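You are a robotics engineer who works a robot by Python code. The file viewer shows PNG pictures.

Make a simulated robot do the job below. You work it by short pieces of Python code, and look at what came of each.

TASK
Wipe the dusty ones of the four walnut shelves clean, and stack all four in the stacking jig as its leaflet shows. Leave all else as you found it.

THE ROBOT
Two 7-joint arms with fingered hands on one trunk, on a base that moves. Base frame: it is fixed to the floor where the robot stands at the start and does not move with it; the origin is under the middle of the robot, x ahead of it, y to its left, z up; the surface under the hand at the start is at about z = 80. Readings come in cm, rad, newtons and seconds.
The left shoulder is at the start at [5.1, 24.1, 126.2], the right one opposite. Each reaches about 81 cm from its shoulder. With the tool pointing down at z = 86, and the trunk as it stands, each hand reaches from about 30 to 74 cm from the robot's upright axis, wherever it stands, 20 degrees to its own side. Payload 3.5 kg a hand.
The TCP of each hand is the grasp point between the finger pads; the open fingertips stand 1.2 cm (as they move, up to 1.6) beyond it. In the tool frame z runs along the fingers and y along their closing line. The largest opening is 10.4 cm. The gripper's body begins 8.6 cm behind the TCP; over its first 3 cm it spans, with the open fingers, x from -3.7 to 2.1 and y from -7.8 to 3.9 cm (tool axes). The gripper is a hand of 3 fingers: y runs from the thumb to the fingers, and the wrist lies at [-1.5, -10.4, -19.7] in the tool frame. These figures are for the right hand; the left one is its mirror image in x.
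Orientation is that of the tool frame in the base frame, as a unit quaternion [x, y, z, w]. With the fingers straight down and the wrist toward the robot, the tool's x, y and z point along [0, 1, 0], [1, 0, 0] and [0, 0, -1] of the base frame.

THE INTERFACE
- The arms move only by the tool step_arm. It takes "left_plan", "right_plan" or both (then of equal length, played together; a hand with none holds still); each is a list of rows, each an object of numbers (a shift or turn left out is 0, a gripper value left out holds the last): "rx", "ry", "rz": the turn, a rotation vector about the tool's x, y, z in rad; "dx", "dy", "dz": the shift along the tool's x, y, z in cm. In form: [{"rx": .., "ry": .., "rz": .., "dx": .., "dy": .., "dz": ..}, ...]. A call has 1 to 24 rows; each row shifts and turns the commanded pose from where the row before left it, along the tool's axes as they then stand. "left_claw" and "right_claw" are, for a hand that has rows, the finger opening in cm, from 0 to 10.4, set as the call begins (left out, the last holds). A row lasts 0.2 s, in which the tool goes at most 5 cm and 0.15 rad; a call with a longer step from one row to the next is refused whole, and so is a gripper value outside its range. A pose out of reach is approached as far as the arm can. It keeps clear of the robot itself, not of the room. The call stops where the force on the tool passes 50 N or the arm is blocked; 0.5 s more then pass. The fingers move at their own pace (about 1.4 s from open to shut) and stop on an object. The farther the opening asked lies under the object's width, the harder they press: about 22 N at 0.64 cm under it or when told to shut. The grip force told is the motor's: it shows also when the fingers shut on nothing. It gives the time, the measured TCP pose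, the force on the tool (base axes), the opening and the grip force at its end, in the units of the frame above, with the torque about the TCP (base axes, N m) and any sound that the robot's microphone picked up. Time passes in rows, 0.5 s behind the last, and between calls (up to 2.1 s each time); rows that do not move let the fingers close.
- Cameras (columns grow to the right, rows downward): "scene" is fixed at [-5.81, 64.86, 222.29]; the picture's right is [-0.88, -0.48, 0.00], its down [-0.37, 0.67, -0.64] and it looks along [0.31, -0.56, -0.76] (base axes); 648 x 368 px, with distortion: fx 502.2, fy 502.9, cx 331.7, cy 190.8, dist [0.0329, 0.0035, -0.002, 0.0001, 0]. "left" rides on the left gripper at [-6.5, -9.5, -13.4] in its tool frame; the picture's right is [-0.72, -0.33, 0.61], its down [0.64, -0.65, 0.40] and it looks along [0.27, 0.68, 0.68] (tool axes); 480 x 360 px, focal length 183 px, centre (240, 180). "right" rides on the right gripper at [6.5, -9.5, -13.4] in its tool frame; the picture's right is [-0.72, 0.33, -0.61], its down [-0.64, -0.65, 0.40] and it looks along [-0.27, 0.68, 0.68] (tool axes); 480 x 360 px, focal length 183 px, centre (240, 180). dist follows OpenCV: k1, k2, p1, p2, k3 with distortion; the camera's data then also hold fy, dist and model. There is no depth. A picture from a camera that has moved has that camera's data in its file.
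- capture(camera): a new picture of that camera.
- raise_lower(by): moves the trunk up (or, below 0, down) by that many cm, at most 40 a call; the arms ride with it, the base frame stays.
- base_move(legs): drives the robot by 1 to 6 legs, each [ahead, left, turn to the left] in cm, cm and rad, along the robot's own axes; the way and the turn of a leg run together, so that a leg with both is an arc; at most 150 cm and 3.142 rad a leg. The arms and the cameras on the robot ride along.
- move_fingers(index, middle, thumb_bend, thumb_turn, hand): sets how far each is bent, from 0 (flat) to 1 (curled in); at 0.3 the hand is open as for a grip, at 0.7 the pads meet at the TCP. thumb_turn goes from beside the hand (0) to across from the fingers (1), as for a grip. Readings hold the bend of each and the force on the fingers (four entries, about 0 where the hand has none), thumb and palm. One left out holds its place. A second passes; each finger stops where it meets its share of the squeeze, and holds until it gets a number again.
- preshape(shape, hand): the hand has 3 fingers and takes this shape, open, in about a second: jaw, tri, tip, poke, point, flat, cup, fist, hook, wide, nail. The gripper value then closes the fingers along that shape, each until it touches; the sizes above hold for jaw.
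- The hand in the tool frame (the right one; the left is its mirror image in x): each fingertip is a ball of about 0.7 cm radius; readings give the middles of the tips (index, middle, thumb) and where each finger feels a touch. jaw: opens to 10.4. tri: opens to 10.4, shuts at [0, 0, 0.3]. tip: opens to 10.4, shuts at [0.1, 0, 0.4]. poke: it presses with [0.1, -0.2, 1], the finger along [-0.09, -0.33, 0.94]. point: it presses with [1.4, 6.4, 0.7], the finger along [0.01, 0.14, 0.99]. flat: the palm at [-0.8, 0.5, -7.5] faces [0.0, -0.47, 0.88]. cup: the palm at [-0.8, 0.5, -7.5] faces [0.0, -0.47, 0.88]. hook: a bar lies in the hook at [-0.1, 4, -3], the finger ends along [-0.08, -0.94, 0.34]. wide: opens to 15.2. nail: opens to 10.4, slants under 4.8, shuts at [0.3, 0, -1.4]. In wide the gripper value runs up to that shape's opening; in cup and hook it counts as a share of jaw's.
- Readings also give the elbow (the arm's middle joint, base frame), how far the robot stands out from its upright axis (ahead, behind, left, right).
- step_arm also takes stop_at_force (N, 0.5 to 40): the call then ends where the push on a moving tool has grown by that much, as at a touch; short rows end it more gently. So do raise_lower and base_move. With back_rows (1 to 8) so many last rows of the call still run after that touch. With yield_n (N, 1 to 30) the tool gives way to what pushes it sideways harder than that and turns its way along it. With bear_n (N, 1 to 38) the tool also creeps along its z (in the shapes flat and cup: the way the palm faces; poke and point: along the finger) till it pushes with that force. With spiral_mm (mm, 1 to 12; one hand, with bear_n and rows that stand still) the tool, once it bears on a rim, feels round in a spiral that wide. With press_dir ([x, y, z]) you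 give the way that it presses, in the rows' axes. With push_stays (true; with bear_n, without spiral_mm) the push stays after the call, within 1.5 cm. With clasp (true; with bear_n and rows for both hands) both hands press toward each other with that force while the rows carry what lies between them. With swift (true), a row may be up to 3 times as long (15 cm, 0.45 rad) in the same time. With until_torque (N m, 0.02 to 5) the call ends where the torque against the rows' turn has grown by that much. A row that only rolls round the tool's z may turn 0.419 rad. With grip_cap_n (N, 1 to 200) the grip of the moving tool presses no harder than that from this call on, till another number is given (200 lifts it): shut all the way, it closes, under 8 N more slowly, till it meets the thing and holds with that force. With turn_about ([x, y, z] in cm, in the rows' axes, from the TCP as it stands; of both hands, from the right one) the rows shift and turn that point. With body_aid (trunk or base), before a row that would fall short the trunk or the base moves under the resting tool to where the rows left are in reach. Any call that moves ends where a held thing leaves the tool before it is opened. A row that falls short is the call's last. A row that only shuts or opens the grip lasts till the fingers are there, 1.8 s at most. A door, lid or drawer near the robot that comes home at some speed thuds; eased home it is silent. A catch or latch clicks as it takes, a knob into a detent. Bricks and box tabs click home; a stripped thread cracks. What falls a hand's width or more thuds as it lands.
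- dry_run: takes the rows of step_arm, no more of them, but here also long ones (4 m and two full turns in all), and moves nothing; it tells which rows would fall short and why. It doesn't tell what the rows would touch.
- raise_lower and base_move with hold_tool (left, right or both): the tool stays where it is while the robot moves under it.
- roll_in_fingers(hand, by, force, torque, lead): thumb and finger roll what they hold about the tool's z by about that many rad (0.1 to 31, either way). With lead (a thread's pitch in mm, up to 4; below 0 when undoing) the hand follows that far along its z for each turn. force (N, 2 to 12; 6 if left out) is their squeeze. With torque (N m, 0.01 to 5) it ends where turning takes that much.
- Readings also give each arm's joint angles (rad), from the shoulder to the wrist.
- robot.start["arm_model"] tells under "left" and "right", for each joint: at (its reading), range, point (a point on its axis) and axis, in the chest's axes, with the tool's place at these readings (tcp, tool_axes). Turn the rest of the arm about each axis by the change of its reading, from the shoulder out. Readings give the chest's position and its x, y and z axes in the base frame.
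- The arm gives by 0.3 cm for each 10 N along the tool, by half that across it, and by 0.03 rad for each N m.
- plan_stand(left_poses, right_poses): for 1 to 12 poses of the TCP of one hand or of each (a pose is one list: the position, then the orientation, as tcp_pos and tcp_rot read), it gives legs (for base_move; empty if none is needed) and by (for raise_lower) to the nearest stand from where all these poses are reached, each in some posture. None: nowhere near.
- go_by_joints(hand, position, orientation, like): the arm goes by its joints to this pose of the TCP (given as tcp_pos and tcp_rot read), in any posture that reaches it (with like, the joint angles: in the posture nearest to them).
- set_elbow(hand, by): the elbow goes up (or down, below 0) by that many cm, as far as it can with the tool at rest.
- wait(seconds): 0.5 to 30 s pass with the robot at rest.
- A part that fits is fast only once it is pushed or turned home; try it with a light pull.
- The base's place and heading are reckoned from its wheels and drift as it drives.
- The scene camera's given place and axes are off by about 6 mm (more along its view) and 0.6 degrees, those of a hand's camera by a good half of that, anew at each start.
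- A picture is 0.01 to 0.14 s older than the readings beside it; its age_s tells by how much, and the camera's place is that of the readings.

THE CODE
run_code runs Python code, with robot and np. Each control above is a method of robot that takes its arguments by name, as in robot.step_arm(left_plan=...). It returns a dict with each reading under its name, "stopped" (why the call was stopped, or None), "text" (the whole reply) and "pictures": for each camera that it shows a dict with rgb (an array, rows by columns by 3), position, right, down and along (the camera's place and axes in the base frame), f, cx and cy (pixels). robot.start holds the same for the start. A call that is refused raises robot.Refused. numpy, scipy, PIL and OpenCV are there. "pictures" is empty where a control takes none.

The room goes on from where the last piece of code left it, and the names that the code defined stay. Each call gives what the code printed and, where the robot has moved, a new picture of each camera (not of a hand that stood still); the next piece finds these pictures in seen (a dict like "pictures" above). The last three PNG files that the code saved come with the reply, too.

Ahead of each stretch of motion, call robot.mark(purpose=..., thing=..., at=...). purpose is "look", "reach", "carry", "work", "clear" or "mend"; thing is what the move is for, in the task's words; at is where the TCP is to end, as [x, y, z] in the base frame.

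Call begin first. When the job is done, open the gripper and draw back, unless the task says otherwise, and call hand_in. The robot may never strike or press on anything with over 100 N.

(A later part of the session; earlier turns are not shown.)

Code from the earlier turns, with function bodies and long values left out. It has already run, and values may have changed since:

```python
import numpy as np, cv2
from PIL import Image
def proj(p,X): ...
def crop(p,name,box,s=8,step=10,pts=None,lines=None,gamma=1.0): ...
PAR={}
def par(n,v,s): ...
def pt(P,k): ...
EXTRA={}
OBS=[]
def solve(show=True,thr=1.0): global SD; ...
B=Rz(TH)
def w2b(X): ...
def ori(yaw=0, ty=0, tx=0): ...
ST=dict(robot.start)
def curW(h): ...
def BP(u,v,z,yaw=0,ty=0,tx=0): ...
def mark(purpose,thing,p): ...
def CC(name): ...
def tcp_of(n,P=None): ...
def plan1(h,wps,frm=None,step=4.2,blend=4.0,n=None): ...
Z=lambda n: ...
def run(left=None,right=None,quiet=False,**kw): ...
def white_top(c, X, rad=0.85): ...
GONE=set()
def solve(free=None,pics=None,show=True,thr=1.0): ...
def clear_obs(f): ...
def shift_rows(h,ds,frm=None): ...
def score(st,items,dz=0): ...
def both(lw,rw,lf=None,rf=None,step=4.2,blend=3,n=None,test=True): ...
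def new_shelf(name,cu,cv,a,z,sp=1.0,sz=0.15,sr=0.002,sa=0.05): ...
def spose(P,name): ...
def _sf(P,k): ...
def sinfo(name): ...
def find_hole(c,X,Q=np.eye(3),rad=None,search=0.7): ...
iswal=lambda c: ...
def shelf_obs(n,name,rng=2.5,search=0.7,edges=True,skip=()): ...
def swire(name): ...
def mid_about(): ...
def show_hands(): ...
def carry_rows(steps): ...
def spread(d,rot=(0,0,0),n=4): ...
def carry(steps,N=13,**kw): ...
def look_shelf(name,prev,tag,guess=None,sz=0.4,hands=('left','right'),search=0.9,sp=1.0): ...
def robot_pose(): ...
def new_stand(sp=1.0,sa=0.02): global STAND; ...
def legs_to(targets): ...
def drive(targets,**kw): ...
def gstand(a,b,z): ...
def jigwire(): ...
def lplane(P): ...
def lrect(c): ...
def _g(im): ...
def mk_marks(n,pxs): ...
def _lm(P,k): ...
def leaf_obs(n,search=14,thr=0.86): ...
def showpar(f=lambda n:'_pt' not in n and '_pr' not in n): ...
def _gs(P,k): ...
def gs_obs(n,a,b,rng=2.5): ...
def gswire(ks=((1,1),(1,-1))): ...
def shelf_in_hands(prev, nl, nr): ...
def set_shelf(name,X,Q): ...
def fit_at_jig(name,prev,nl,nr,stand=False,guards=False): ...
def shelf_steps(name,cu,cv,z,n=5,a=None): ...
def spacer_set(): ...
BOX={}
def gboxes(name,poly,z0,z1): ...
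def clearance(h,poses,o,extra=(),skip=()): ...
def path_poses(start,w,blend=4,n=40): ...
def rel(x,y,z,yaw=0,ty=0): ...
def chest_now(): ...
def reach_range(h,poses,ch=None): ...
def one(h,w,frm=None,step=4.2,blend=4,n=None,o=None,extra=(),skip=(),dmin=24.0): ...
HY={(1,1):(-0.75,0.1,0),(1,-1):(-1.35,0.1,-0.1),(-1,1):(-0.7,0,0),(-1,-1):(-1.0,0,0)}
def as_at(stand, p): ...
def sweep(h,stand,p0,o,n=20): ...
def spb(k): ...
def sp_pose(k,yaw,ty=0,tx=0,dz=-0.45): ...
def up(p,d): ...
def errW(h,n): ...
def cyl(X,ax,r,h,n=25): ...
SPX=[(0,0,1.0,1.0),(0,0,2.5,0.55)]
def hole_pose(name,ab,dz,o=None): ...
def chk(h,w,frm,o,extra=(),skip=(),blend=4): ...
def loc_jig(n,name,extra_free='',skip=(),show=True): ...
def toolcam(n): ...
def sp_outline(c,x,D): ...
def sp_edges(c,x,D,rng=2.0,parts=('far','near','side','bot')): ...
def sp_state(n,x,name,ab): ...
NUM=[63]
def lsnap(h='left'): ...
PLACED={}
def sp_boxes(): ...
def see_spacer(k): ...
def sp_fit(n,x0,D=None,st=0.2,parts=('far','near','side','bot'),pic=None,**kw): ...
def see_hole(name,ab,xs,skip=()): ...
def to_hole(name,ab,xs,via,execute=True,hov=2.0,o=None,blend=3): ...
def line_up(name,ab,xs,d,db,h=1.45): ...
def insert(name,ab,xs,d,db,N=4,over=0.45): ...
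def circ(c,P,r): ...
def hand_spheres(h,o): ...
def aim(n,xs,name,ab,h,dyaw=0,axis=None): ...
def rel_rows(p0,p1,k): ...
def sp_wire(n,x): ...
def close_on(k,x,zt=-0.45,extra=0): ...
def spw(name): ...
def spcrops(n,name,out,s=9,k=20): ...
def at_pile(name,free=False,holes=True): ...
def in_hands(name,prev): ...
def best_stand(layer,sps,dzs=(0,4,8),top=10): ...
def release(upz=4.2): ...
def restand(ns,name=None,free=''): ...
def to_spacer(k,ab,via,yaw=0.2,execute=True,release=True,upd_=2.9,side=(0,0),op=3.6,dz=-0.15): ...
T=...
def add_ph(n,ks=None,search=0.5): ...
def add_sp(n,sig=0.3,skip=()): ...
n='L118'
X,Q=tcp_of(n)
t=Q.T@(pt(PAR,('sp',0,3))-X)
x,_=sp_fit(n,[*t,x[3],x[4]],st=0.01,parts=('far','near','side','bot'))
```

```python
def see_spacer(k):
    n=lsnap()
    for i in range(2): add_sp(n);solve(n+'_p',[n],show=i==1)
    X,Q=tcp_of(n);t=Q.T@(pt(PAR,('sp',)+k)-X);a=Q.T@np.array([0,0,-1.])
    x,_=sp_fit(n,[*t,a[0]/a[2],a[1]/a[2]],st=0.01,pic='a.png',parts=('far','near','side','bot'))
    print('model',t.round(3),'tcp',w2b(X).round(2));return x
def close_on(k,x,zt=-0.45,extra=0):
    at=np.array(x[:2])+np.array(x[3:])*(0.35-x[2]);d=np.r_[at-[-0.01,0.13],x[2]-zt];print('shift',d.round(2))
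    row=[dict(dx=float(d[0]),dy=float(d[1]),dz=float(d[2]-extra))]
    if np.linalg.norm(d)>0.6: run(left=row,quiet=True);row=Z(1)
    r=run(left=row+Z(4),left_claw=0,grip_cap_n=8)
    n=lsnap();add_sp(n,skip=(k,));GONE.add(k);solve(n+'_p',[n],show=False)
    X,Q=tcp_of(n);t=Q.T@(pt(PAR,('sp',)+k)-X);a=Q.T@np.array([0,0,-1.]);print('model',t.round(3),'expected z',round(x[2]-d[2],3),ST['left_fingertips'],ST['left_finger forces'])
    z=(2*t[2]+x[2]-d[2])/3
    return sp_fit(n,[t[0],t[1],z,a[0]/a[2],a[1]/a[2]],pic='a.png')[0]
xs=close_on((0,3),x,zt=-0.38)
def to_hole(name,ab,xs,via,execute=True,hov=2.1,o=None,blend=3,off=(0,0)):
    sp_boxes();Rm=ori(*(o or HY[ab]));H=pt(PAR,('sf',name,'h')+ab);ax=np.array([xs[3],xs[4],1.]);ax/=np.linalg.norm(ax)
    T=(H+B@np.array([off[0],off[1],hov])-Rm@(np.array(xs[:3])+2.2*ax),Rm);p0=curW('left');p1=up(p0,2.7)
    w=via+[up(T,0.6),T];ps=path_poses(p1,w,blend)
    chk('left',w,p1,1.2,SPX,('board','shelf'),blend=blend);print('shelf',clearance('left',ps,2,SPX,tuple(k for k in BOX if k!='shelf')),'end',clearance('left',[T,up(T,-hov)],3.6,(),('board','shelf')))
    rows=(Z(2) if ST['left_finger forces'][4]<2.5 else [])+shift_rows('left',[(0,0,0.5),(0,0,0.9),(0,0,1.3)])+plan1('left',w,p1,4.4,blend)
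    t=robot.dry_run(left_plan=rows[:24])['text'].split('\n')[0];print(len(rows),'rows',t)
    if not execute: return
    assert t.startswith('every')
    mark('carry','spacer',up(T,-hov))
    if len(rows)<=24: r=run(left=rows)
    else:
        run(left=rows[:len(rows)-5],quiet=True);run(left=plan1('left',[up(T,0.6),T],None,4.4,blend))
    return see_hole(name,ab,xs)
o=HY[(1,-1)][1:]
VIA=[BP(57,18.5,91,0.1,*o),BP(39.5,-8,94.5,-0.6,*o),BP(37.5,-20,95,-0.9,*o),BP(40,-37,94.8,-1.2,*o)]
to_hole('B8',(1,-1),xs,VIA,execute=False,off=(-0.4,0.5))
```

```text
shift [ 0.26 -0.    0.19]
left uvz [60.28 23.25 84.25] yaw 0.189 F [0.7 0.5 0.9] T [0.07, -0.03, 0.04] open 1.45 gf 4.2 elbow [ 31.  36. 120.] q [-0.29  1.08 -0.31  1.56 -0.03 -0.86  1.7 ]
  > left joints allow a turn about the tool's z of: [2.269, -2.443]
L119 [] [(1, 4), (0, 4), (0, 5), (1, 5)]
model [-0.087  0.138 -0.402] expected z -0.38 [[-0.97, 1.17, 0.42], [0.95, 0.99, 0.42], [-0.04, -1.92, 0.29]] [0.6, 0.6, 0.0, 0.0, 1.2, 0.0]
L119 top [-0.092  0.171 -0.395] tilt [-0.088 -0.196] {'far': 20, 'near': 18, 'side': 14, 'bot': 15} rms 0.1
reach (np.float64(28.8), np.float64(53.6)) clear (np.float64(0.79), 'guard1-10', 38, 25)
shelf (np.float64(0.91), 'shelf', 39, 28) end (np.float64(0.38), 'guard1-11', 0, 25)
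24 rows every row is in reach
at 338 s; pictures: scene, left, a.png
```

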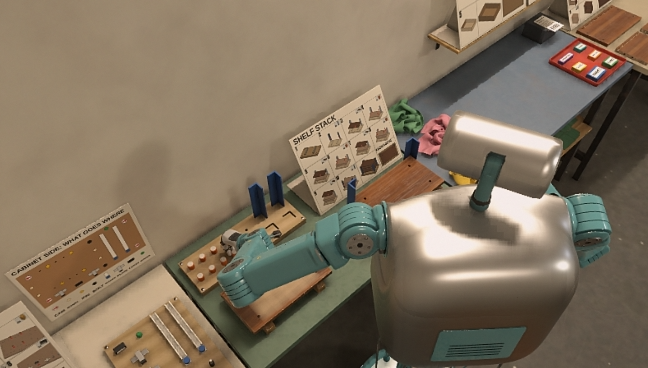

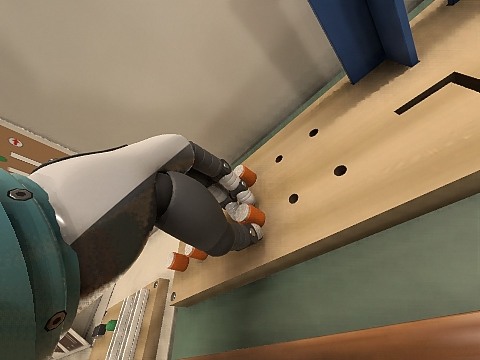

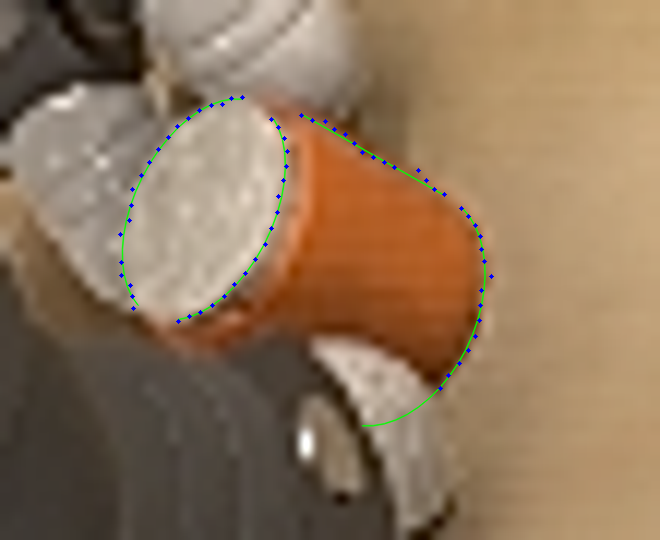

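```python
xs,d,db,ax=to_hole('B8',(1,-1),xs,VIA,off=(-0.6,0.7))
def side_view(name,ab,nl,xs,out='b.png'):
    nr=lsnap('right');loc_jig(nr,name,skip=(ab,));c=CC(nr);q=proj(c,pt(PAR,('sf',name,'h')+ab)+[0,0,2])[0].astype(int);box=(q[0]-22,q[1]-22,q[0]+26,q[1]+20)
    a=crop(c,None,box,s=15,step=0,gamma=0.7);b=crop(c,None,box,s=15,step=0,lines=sp_wire(nl,xs)+swire(name)[2:],gamma=0.7)
    Image.fromarray(np.hstack([a,b])).save(out)
nl='L%d'%NUM[0];side_view('B8',(1,-1),nl,xs)
```

```text
reach (np.float64(28.8), np.float64(53.4)) clear (np.float64(0.99), 'guard1-10', 38, 25)
shelf (np.float64(0.91), 'shelf', 39, 28) end (np.float64(0.58), 'guard1-11', 0, 25)
24 rows every row is in reach
left uvz [ 43.34 -41.27  93.95] yaw -1.238 F [-0.4  0.4  0.1] T [0.01, 0.02, 0.01] open 1.31 gf 5.7 elbow [ 33.  -1. 114.] q [ 0.85  0.07 -0.97  1.06  0.36 -0.78  0.32]
  > left joints allow a turn about the tool's z of: [0.698, -1.222]
rms 0.21 6
L120 4 [(-1, -1, 0.44, 0.01)] [0, 3] tcp [ 43.35 -41.2   93.74]
L120 top [-0.119  0.113 -0.395] tilt [ 0.001 -0.07 ] {'far': 19, 'near': 11, 'side': 13, 'bot': 8} rms 0.1
[[-0.92, 1.15, 0.41], [0.95, 0.99, 0.42], [0.12, -1.72, 0.28]] [3.8, 1.5, 0.1, 0.1, 4.6, 0.0]
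  hole-tip (uvz) [ 0.628 -0.621 -1.126] hole-bottom [ 0.73  -0.684 -2.018] axis [ 0.114 -0.07  -0.991]
rms 0.135 6
R121 4 [(-1, -1, 0.39, 0.02), (1, 1, 0.41, 0.02)] [0, 0] tcp [ 20.89 -42.55 101.83]
at 344 s; pictures: scene, left, a.png, b.png
```

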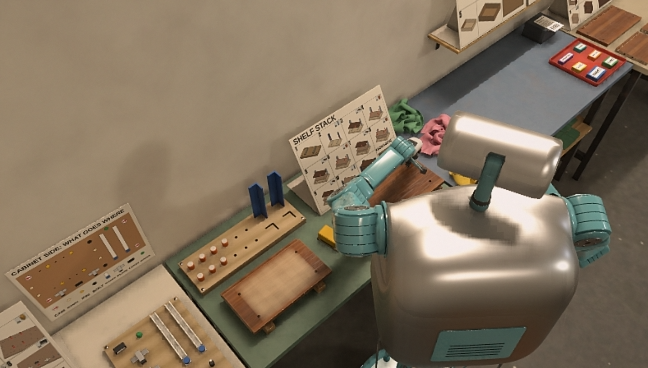

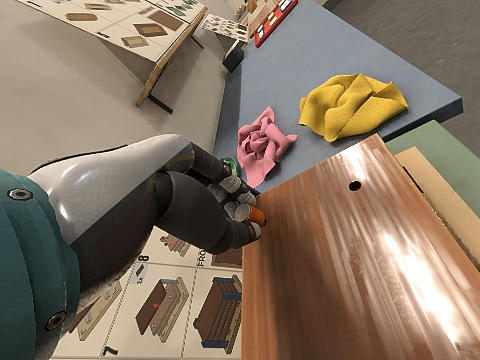

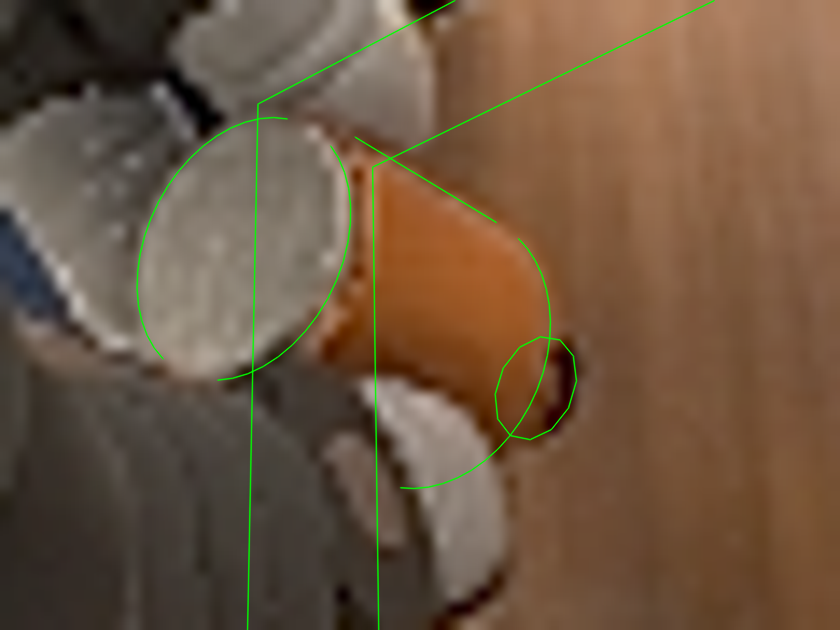

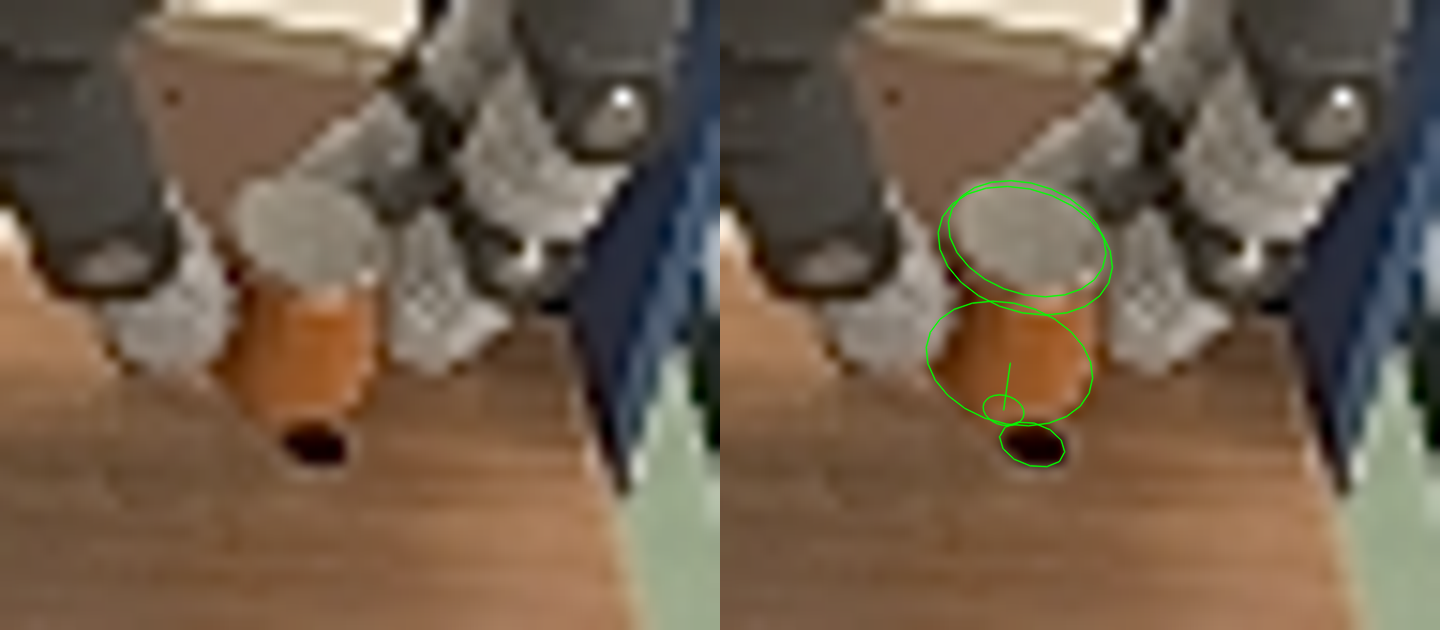

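```python
for dy in(-0.06,0,0.06):
  for axs in[(0.114,-0.07),(0.08,-0.08),(0.06,-0.09),(0.08,-0.06)]:
    p0,p1=aim(nl,xs,'B8',(1,-1),1.6,dy,axs);print(dy,axs,w2b(p1[0]).round(2),clearance('left',[p1,up(p1,-1.6)],1.2,(),('shelf',)))
```

```text
-0.06 (0.114, -0.07) [ 43.98 -41.82  93.31] (np.float64(0.5), 'guard1-11', 0, 25)
-0.06 (0.08, -0.08) [ 44.07 -41.8   93.31] (np.float64(0.57), 'guard1-11', 1, 25)
-0.06 (0.06, -0.09) [ 44.13 -41.77  93.31] (np.float64(0.58), 'guard1-10', 0, 25)
-0.06 (0.08, -0.06) [ 44.07 -41.85  93.32] (np.float64(0.43), 'guard1-11', 0, 25)
0 (0.114, -0.07) [ 43.98 -41.82  93.31] (np.float64(0.65), 'guard1-11', 0, 25)
0 (0.08, -0.08) [ 44.07 -41.79  93.31] (np.float64(0.53), 'guard1-10', 1, 25)
0 (0.06, -0.09) [ 44.12 -41.77  93.31] (np.float64(0.39), 'guard1-10', 0, 25)
0 (0.08, -0.06) [ 44.07 -41.85  93.32] (np.float64(0.52), 'guard1-10', 0, 25)
0.06 (0.114, -0.07) [ 43.97 -41.81  93.31] (np.float64(0.58), 'guard1-10', 0, 25)
0.06 (0.08, -0.08) [ 44.06 -41.79  93.31] (np.float64(0.35), 'guard1-10', 1, 25)
0.06 (0.06, -0.09) [ 44.11 -41.76  93.31] (np.float64(0.21), 'guard1-10', 0, 25)
0.06 (0.08, -0.06) [ 44.06 -41.84  93.32] (np.float64(0.34), 'guard1-10', 0, 25)
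at 344 s; pictures: none, as the robot has not moved
```

```python
p0,p1=aim(nl,xs,'B8',(1,-1),1.55,-0.03,(0.08,-0.08))
run(left=rel_rows(p0,p1,2))
xs,d,db,ax=see_hole('B8',(1,-1),xs,skip=((1,-1),));nl='L%d'%NUM[0];side_view('B8',(1,-1),nl,xs)
```

```text
left uvz [ 43.99 -41.88  93.31] yaw -1.265 F [ 1.4  1.  -0.3] T [0.03, 0.01, 0.0] open 1.32 gf 5.5 elbow [ 33.  -2. 115.] q [ 0.89  0.05 -0.98  0.95  0.49 -0.7   0.21]
  > left joints allow a turn about the tool's z of: [0.349, -1.222]
rms 0.109 7
L122 6 [(-1, -1, 0.44, 0.01)] [0, 0] tcp [ 44.08 -41.85  93.25]
L122 top [-0.085  0.162 -0.395] tilt [-0.033 -0.11 ] {'far': 20, 'near': 11, 'side': 14, 'bot': 9} rms 0.12
[[-0.92, 1.15, 0.41], [0.95, 0.99, 0.42], [0.12, -1.72, 0.28]] [3.8, 1.4, 0.0, 0.1, 4.4, 0.0]
  hole-tip (uvz) [ 0.074  0.008 -0.632] hole-bottom [ 0.108 -0.039 -1.53 ] axis [ 0.037 -0.052 -0.998]
rms 0.323 8
   R123 ('lm', 19) [1.1 0.5]
R123 6 [(-1, -1, 0.4, 0.02), (1, 1, 0.41, 0.03)] [0, 0] tcp [ 20.87 -42.56 101.85]
at 345 s; pictures: scene, left, a.png, b.png
```

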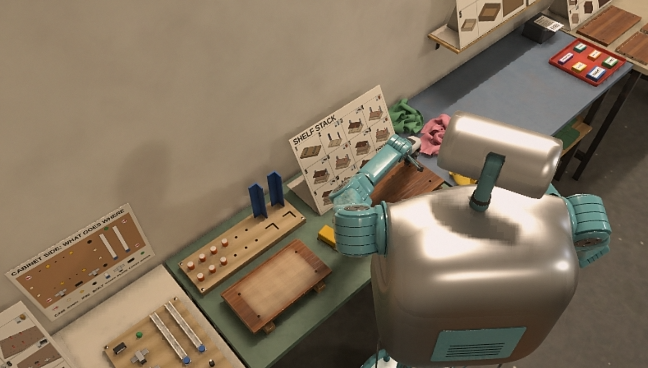

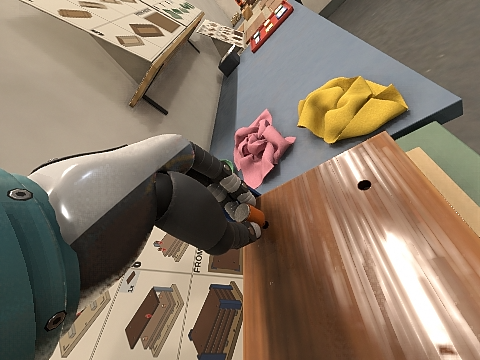

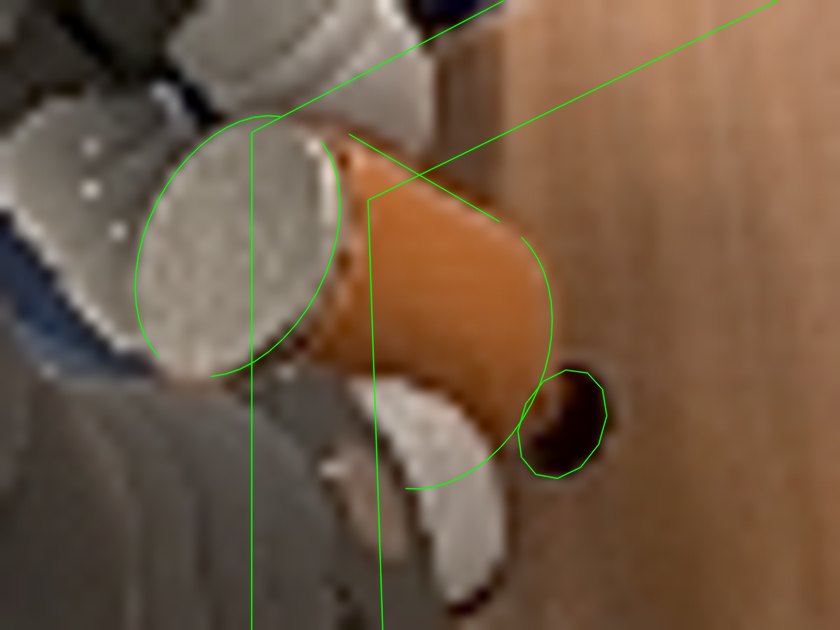

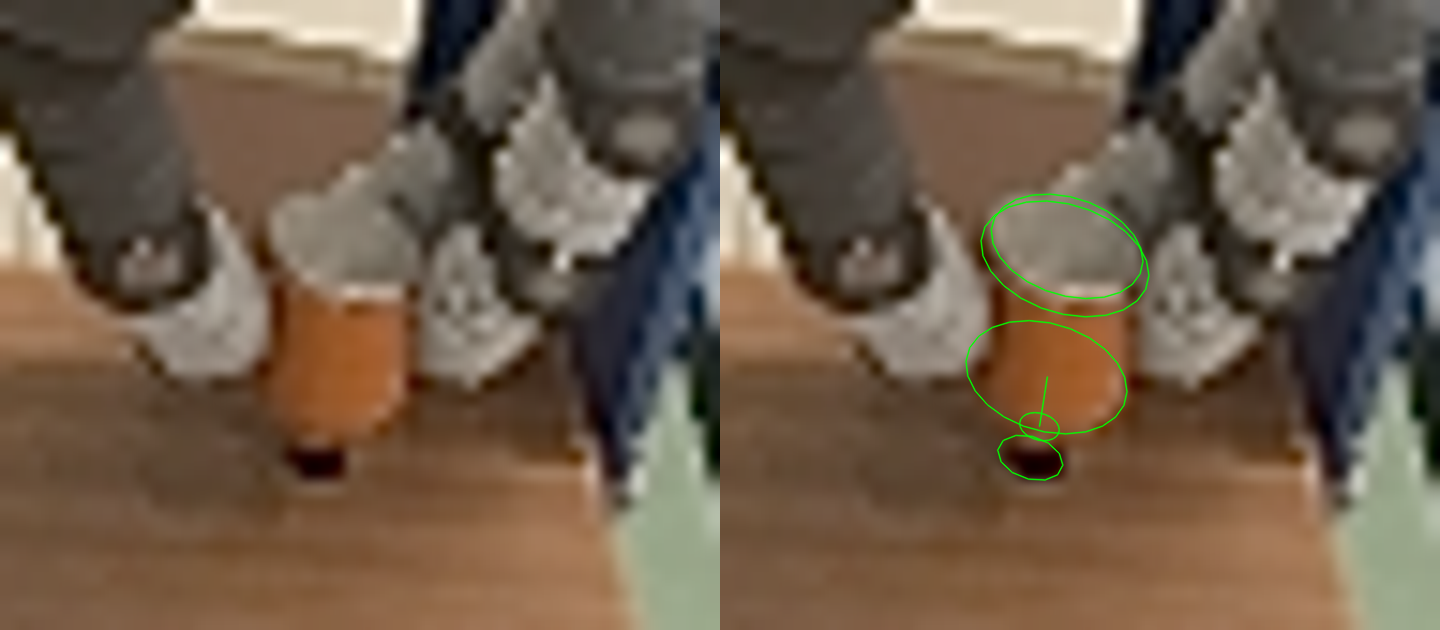

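```python
xs,d,db,ax=insert('B8',(1,-1),xs,np.array([0.04,0.0,0]),db,over=0.55);nl='L%d'%NUM[0];side_view('B8',(1,-1),nl,xs)
```

```text
STOPPED: stopped in row 6 (left hand): the force on the tool changed by as much as was asked; the commanded pose now lies on the row's line, as far along as the tool got
left uvz [ 44.22 -41.77  92.65] yaw -1.263 F [-0.8 -0.6  0.3] T [0.01, 0.0, 0.0] open 1.2 gf 7.6 elbow [ 33.  -2. 115.] q [ 0.88  0.04 -0.98  0.92  0.49 -0.68  0.2 ]
  > left joints allow a turn about the tool's z of: [0.349, -1.222]
  > stopped in row 6 (left hand): the force on the tool changed by as much as was asked; the commanded pose now lies on the row's line, as far along as the tool got
rms 0.255 7
L124 6 [(-1, -1, 0.44, 0.01)] [0, 0] tcp [ 44.15 -41.8   92.59]
L124 top [-0.084  0.17  -0.395] tilt [-0.026 -0.083] {'far': 19, 'near': 10, 'side': 14, 'bot': 12} rms 0.1
[[-0.92, 1.15, 0.41], [0.95, 0.99, 0.42], [0.12, -1.72, 0.28]] [4.6, 2.5, 0.1, 0.0, 6.0, 0.0]
  hole-tip (uvz) [-0.042  0.04   0.016] hole-bottom [ 0.004 -0.03  -0.88 ] axis [ 0.051 -0.078 -0.996]
rms 0.139 8
R125 6 [(-1, -1, 0.4, 0.03), (1, 1, 0.41, 0.03)] [0, 0] tcp [ 20.88 -42.56 101.83]
at 346 s; pictures: scene, left, a.png, b.png
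```

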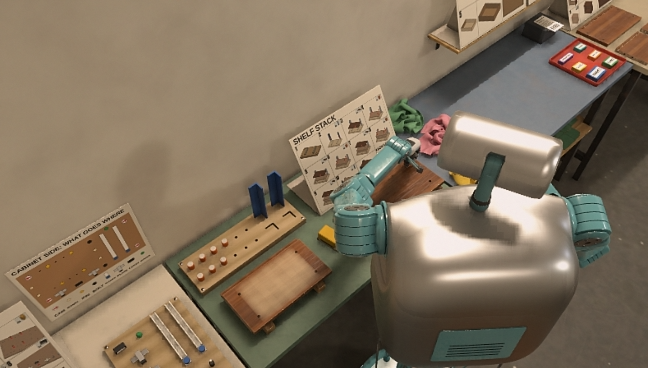

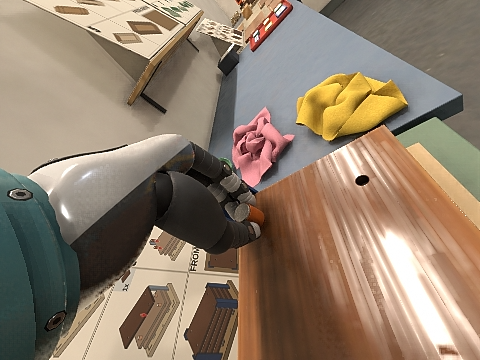

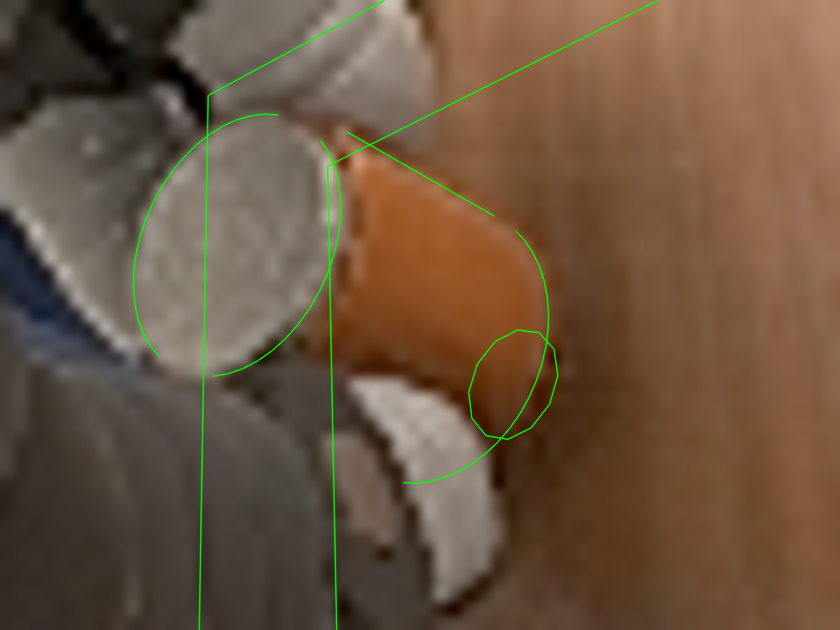

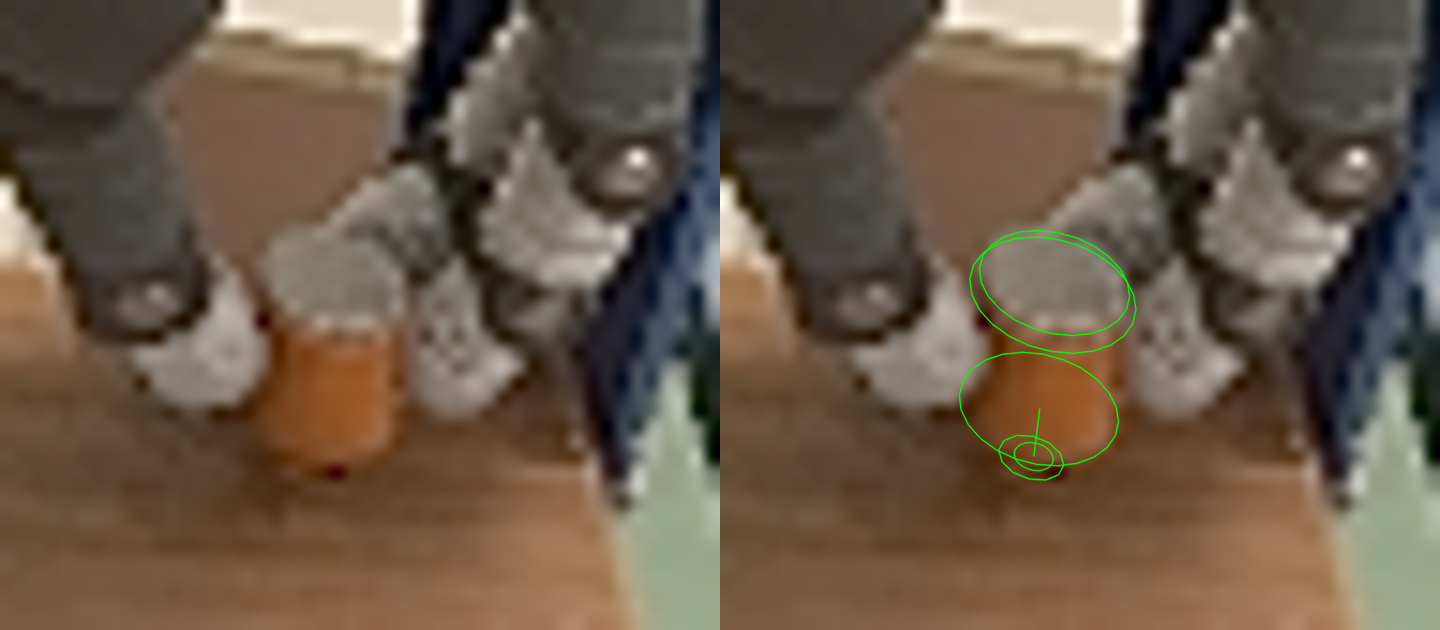

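```python
r=run(left=shift_rows('left',[(-0.1,-0.08,0.04),(0,0,-0.1)]+[(0,0,-0.22)]*6),stop_at_force=4)
xs,d,db,ax=see_hole('B8',(1,-1),xs,skip=((1,-1),));nl='L%d'%NUM[0];side_view('B8',(1,-1),nl,xs)
```

```text
STOPPED: stopped in row 8 (left hand): the force on the tool changed by as much as was asked; the commanded pose now lies on the row's line, as far along as the tool got
left uvz [ 44.13 -42.03  91.82] yaw -1.263 F [1.4 1.4 1.1] T [0.02, 0.0, 0.0] open 1.13 gf 8.0 elbow [ 33.  -3. 115.] q [ 0.88  0.02 -0.98  0.87  0.49 -0.64  0.18]
  > left joints allow a turn about the tool's z of: [0.175, -1.047]
  > stopped in row 8 (left hand): the force on the tool changed by as much as was asked; the commanded pose now lies on the row's line, as far along as the tool got
rms 0.363 6
L126 5 [(-1, -1, 0.44, 0.01)] [0, 0] tcp [ 44.18 -41.96  91.68]
L126 top [-0.102  0.199 -0.395] tilt [-0.01  -0.099] {'far': 16, 'near': 10, 'side': 14, 'bot': 4} rms 0.1
[[-0.92, 1.15, 0.41], [0.95, 0.99, 0.42], [0.12, -1.72, 0.28]] [4.6, 2.4, 0.0, 0.0, 6.3, 0.0]
  hole-tip (uvz) [-0.099  0.17   0.928] hole-bottom [-0.042  0.12   0.031] axis [ 0.063 -0.056 -0.996]
rms 0.297 10
   R127 ('lm', 19) [1.1 0.5]
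R127 7 [(-1, -1, 0.39, 0.03), (1, 1, 0.41, 0.02)] [0, 3] tcp [ 20.87 -42.54 101.85]
at 349 s; pictures: scene, left, a.png, b.png
```

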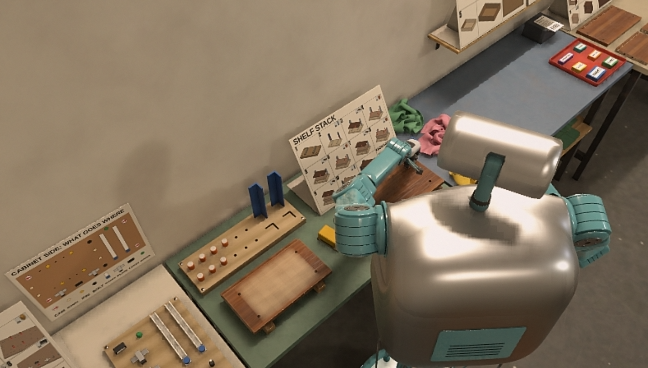

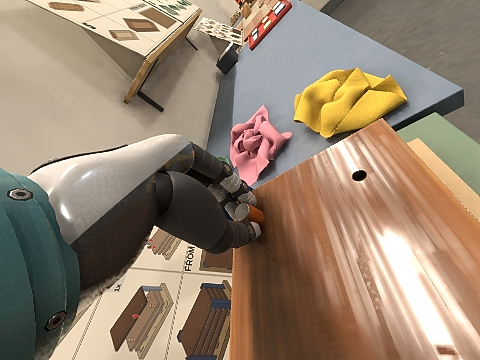

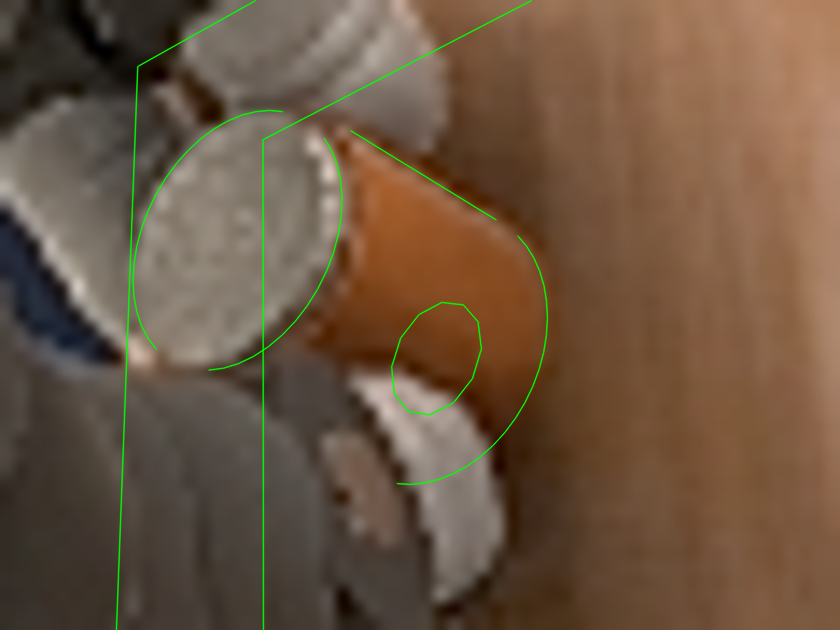

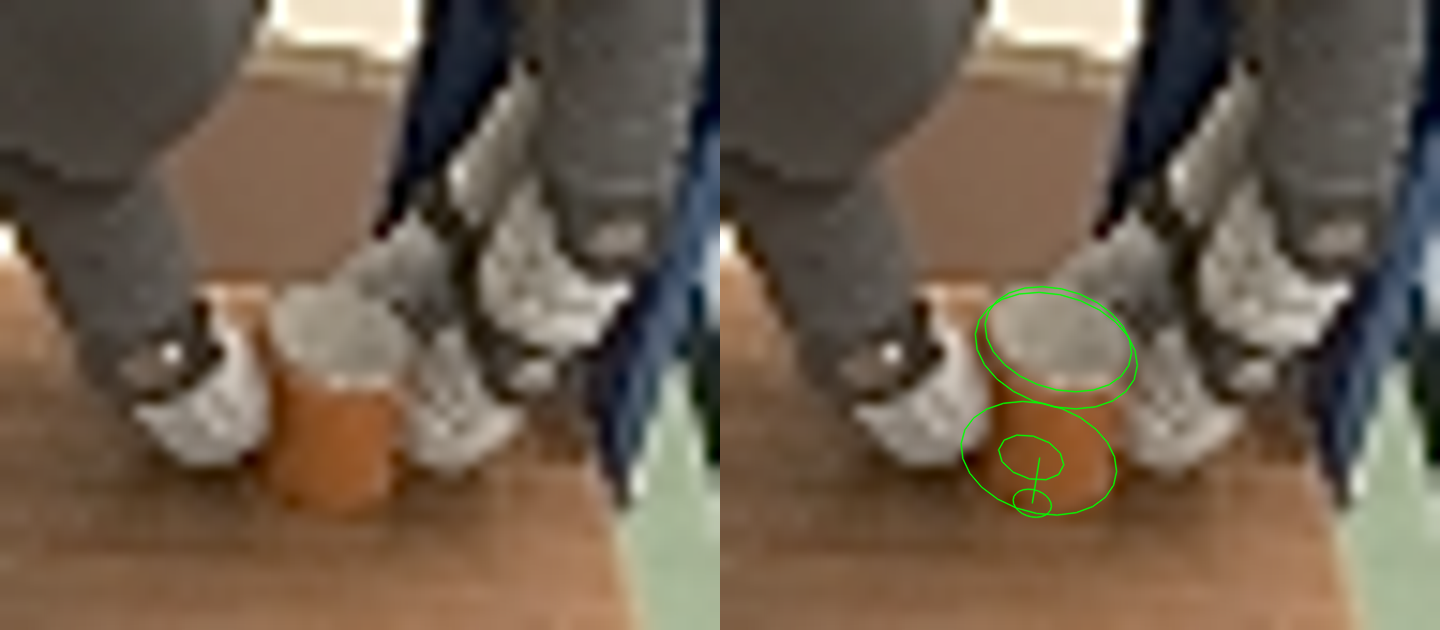

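```python
def to_spacer(k,ab,via,yaw=0.2,execute=True,release=True,upd_=2.9,side=(0,0),op=3.6,dz=-0.3):
    sp_boxes();o=HY[ab];P=sp_pose(k,yaw,o[1],o[2],dz+abs(o[2])*2.2);p0=curW('left')
    pre=shift_rows('left',[(0,0,0),(side[0],side[1],0.08),(0,0,0.5),(0,0,1.0),(0,0,upd_-1.58)]) if release else [];p1=(p0[0]+B@np.array([*side,upd_]),p0[1]) if release else p0
    w=via+[up(P,4.2),up(P,2.2)];down=shift_rows('left',[(0,0,-1.0),(0,0,-0.8),(0,0,-0.4)],frm=P)
    ps=path_poses(p1,w,3);print('start',clearance('left',ps[:2],op));chk('left',w,ps[1],op,blend=3)
    print('down',clearance('left',[up(P,z) for z in(2,1.5,1,0.5,0)],3.6,skip=(f'spc{k[0]}{k[1]}',)))
    rows=pre+plan1('left',w,p1,4.4,3)+down
    t=robot.dry_run(left_plan=rows[:24])['text'].split('\n')[0];print(len(rows),'rows',t)
    if not execute: return
    assert t.startswith('every')
    mark('reach','spacer',P)
    if len(rows)<=24: r=run(left=rows,left_claw=op)
    else:
        m=min(24,len(rows)-6);run(left=rows[:m],left_claw=op,quiet=True)
        run(left=plan1('left',[up(P,3.6),up(P,2.2)],None,4.4,2)+down,**({} if op==3.6 else dict(left_claw=3.6)))
    return see_spacer(k)
PLACED[(1,1,-1)]=w2b(pt(PAR,('sf','B8','h',1,-1)))
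x=to_spacer((1,3),(1,1),[BP(40,-36,95,-1.2,0.08,-0.15),BP(37,-19,94.5,-0.9,0.1,-0.05),BP(39.5,-8,94,-0.6,0.1),BP(57,19,90.5,0.1,0.1)],side=(-0.1,0.25),op=3.0)
nr=lsnap('right');loc_jig(nr,'B8',skip=((1,-1),));spcrops(nr,'B8','b.png')
```

```text
start (np.float64(0.53), 'guard1-11', 0, 25)
reach (np.float64(29.9), np.float64(51.7)) clear (np.float64(1.14), 'spc13', 38, 0)
down (np.float64(0.56), 'board', 4, 0)
28 rows every row is in reach
left uvz [65.79 23.07 83.91] yaw 0.196 F [-0.9 -0.4  0.1] T [0.0, -0.03, 0.03] open 3.31 gf 0.0 elbow [ 34.  32. 117.] q [ 0.04  1.02 -0.34  1.24  0.39 -0.81  1.15]
  > left joints allow a turn about the tool's z of: [0.524, -1.222]
L128 [(0, 1), (0, 2), (1, 3)] [(0, 4), (1, 5), (0, 3), (1, 4), (0, 5)]
L128 [(0, 1), (0, 2), (1, 3)] [(0, 4), (1, 5), (0, 3), (1, 4), (0, 5)]
rms 0.128 8
L128 top [ 0.176  0.259 -0.613] tilt [-0.099  0.005] {'far': 21, 'near': 18, 'side': 13, 'bot': 21} rms 0.1
model [ 0.166  0.229 -0.613] tcp [65.79 22.83 83.94]
rms 0.174 18
R129 15 [(-1, -1, 0.4, 0.02), (1, 1, 0.41, 0.02)] [0, 8] tcp [ 20.88 -42.56 101.83]
at 356 s; pictures: scene, left, a.png, b.png
```

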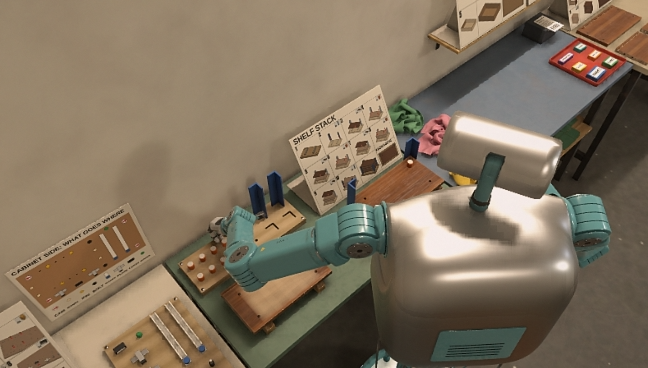

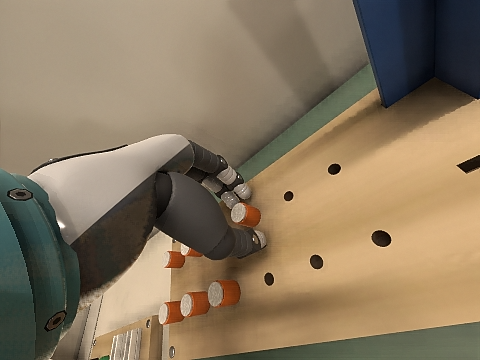

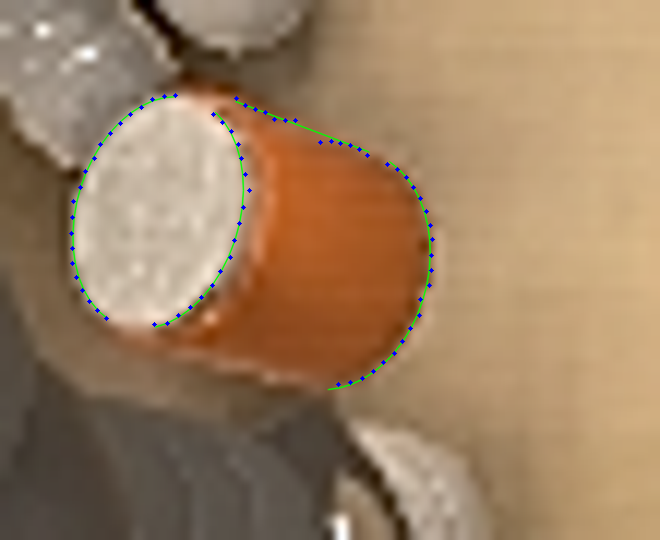

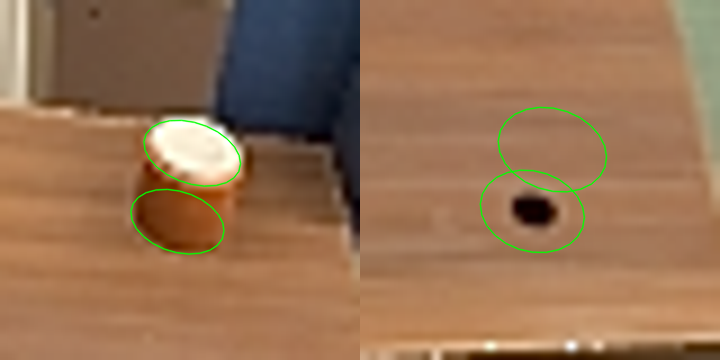

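```python
xs=close_on((1,3),x)
VIA=[BP(63.5,21,89.5,0.15,0.1),BP(56,12,92,0.0,0.1),BP(39.3,-9,94.5,-0.6,0.1),BP(37.8,-20,94.6,-0.75,0.1)]
xs,d,db,ax=to_hole('B8',(1,1),xs,VIA)
```

```text
shift [ 0.09  0.13 -0.16]
left uvz [65.91 23.19 84.12] yaw 0.196 F [ 0.   1.2 -0.3] T [0.02, 0.02, -0.04] open 0.99 gf 7.4 elbow [ 34.  32. 117.] q [ 0.04  1.02 -0.34  1.24  0.4  -0.81  1.15]
  > left joints allow a turn about the tool's z of: [0.524, -1.222]
L130 [(0, 1), (0, 2), (1, 1)] [(0, 4), (1, 5), (0, 3), (1, 4), (0, 5)]
model [ 0.016  0.083 -0.544] expected z -0.45 [[-0.87, 1.29, 0.48], [0.89, 1.09, 0.41], [0.12, -1.5, 0.35]] [4.1, 3.2, 0.0, 0.1, 7.1, 0.1]
L130 top [ 0.024  0.283 -0.513] tilt [-0.076 -0.035] {'far': 21, 'near': 12, 'side': 11, 'bot': 14} rms 0.11
reach (np.float64(30.1), np.float64(49.0)) clear (np.float64(1.47), 'guard110', 29, 25)
shelf (np.float64(0.77), 'shelf', 39, 28) end (np.float64(1.79), 'guard111', 1, 6)
19 rows every row is in reach
left uvz [ 44.63 -20.11  93.68] yaw -0.744 F [-0.2 -0.4  0. ] T [0.03, -0.03, 0.0] open 0.91 gf 7.8 elbow [ 34.  14. 110.] q [ 0.49  0.47 -0.81  1.83  0.13 -1.38  0.77]
  > left joints allow a turn about the tool's z of: [2.793, -1.571]
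rms 0.21 23
L131 17 [(-1, -1, 0.42, 0.03), (-1, 1, 0.45, 0.01), (1, 1, 0.42, 0.01)] [22, 22] tcp [ 44.34 -20.27  93.58]
L131 top [-0.002  0.298 -0.513] tilt [-0.07  -0.024] {'far': 12, 'near': 8, 'side': 8, 'bot': 12} rms 0.12
[[-0.89, 1.29, 0.35], [0.95, 1.07, 0.44], [0.13, -1.42, 0.26]] [5.8, 3.3, 0.0, 0.0, 8.2, 0.1]
  seen hole offset [0.005 0.013 0.   ]
  hole-tip (uvz) [-0.173  0.24  -1.059] hole-bottom [-0.172  0.275 -1.958] axis [ 0.001  0.038 -0.999]
at 362 s; pictures: scene, left, a.png
```

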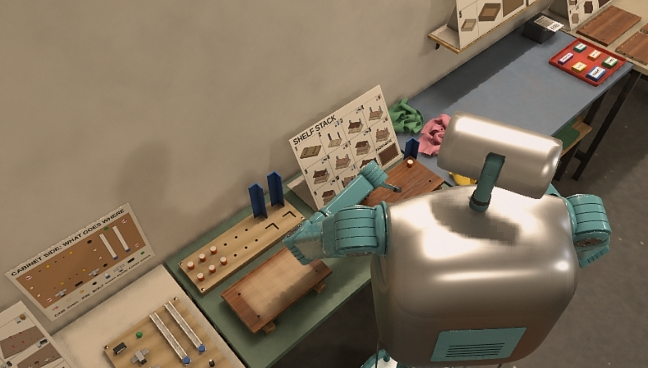

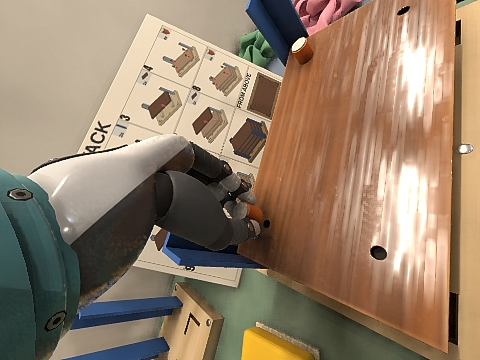

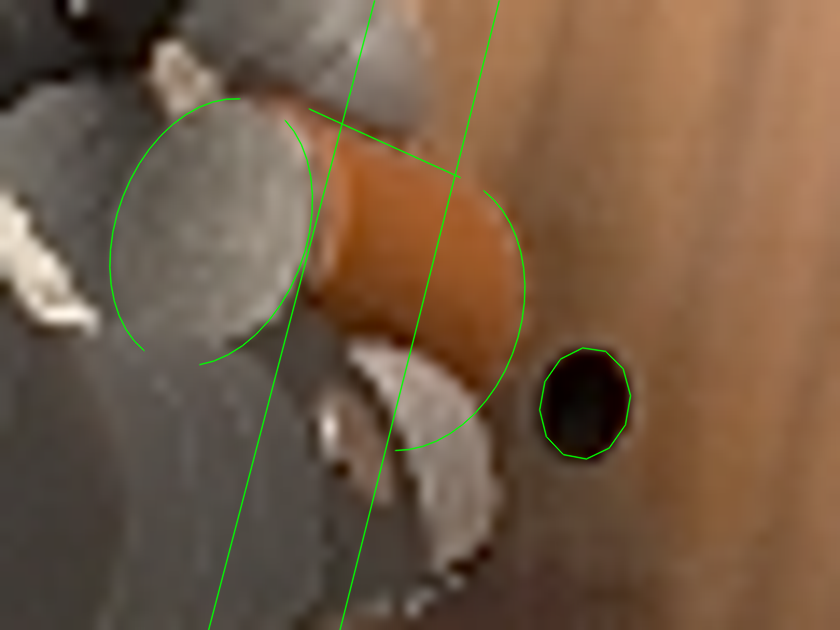

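```python
xs,d,db,ax=line_up('B8',(1,1),xs,d,db,h=1.4)
```

```text
left uvz [ 44.18 -19.86  93.07] yaw -0.744 F [ 0.2 -0.2 -0.5] T [0.01, 0.01, 0.0] open 0.91 gf 8.0 elbow [ 34.  15. 110.] q [ 0.48  0.48 -0.82  1.83  0.12 -1.37  0.77]
  > left joints allow a turn about the tool's z of: [2.793, -1.571]
rms 0.214 21
L132 17 [(-1, 1, 0.45, 0.01)] [25, 22] tcp [ 44.12 -20.04  93.08]
L132 top [-0.013  0.291 -0.513] tilt [-0.061 -0.026] {'far': 11, 'near': 9, 'side': 13, 'bot': 13} rms 0.1
[[-0.89, 1.29, 0.35], [0.95, 1.07, 0.44], [0.13, -1.42, 0.26]] [5.8, 3.3, 0.0, 0.0, 8.2, 0.1]
  hole-tip (uvz) [ 0.042 -0.001 -0.56 ] hole-bottom [ 0.049  0.039 -1.459] axis [ 0.008  0.044 -0.999]
at 362 s; pictures: scene, left, a.png
```

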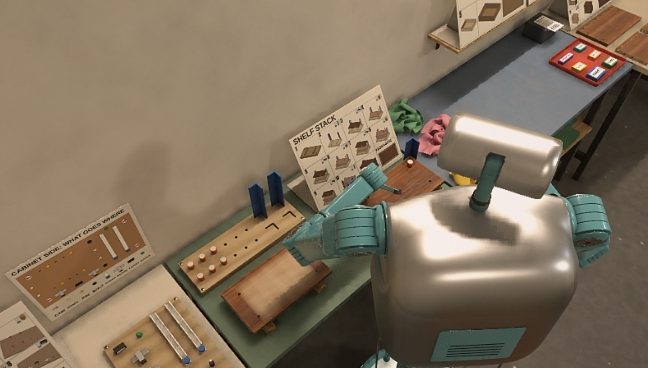

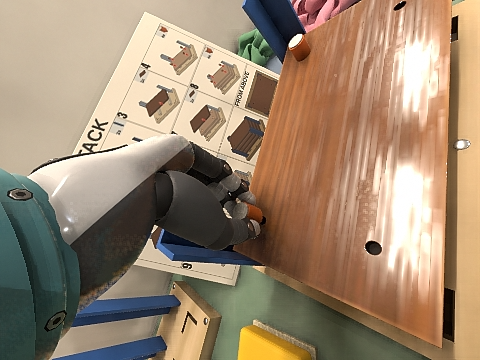

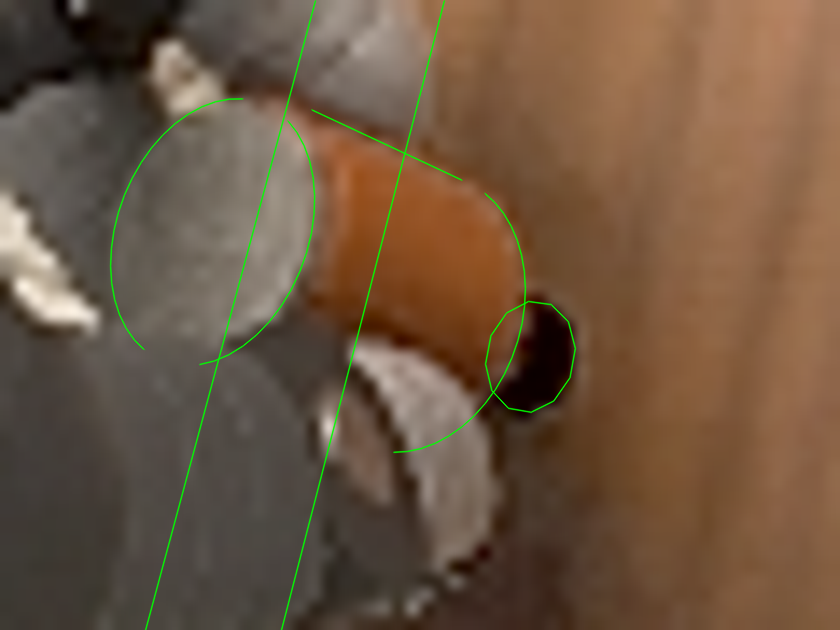

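```python
xs,d,db,ax=insert('B8',(1,1),xs,np.array([0.03,0.0,0]),db,over=0.55)
```

```text
STOPPED: stopped in row 9 (left hand): the force on the tool changed by as much as was asked; the commanded pose now lies on the row's line, as far along as the tool got
left uvz [ 44.27 -19.75  91.61] yaw -0.744 F [-0.2  0.5  2.1] T [0.02, 0.0, 0.0] open 0.91 gf 7.9 elbow [ 33.  14. 110.] q [ 0.46  0.47 -0.82  1.8   0.1  -1.33  0.78]
  > left joints allow a turn about the tool's z of: [2.618, -1.745]
  > stopped in row 9 (left hand): the force on the tool changed by as much as was asked; the commanded pose now lies on the row's line, as far along as the tool got
rms 0.378 20
   L133 ('lm', 30) [1.9 0.7]
L133 16 [(-1, 1, 0.45, 0.0)] [30, 16] tcp [ 44.18 -19.97  91.59]
L133 top [ 0.058  0.314 -0.513] tilt [-0.09  -0.019] {'far': 9, 'near': 7, 'side': 13, 'bot': 3} rms 0.15
[[-0.89, 1.29, 0.35], [0.92, 1.15, 0.37], [0.13, -1.42, 0.26]] [6.2, 3.7, 0.1, 0.0, 8.5, 0.0]
  hole-tip (uvz) [-0.034 -0.033  0.926] hole-bottom [-0.04  -0.016  0.026] axis [-0.007  0.019 -1.   ]
at 365 s; pictures: scene, left, a.png
```

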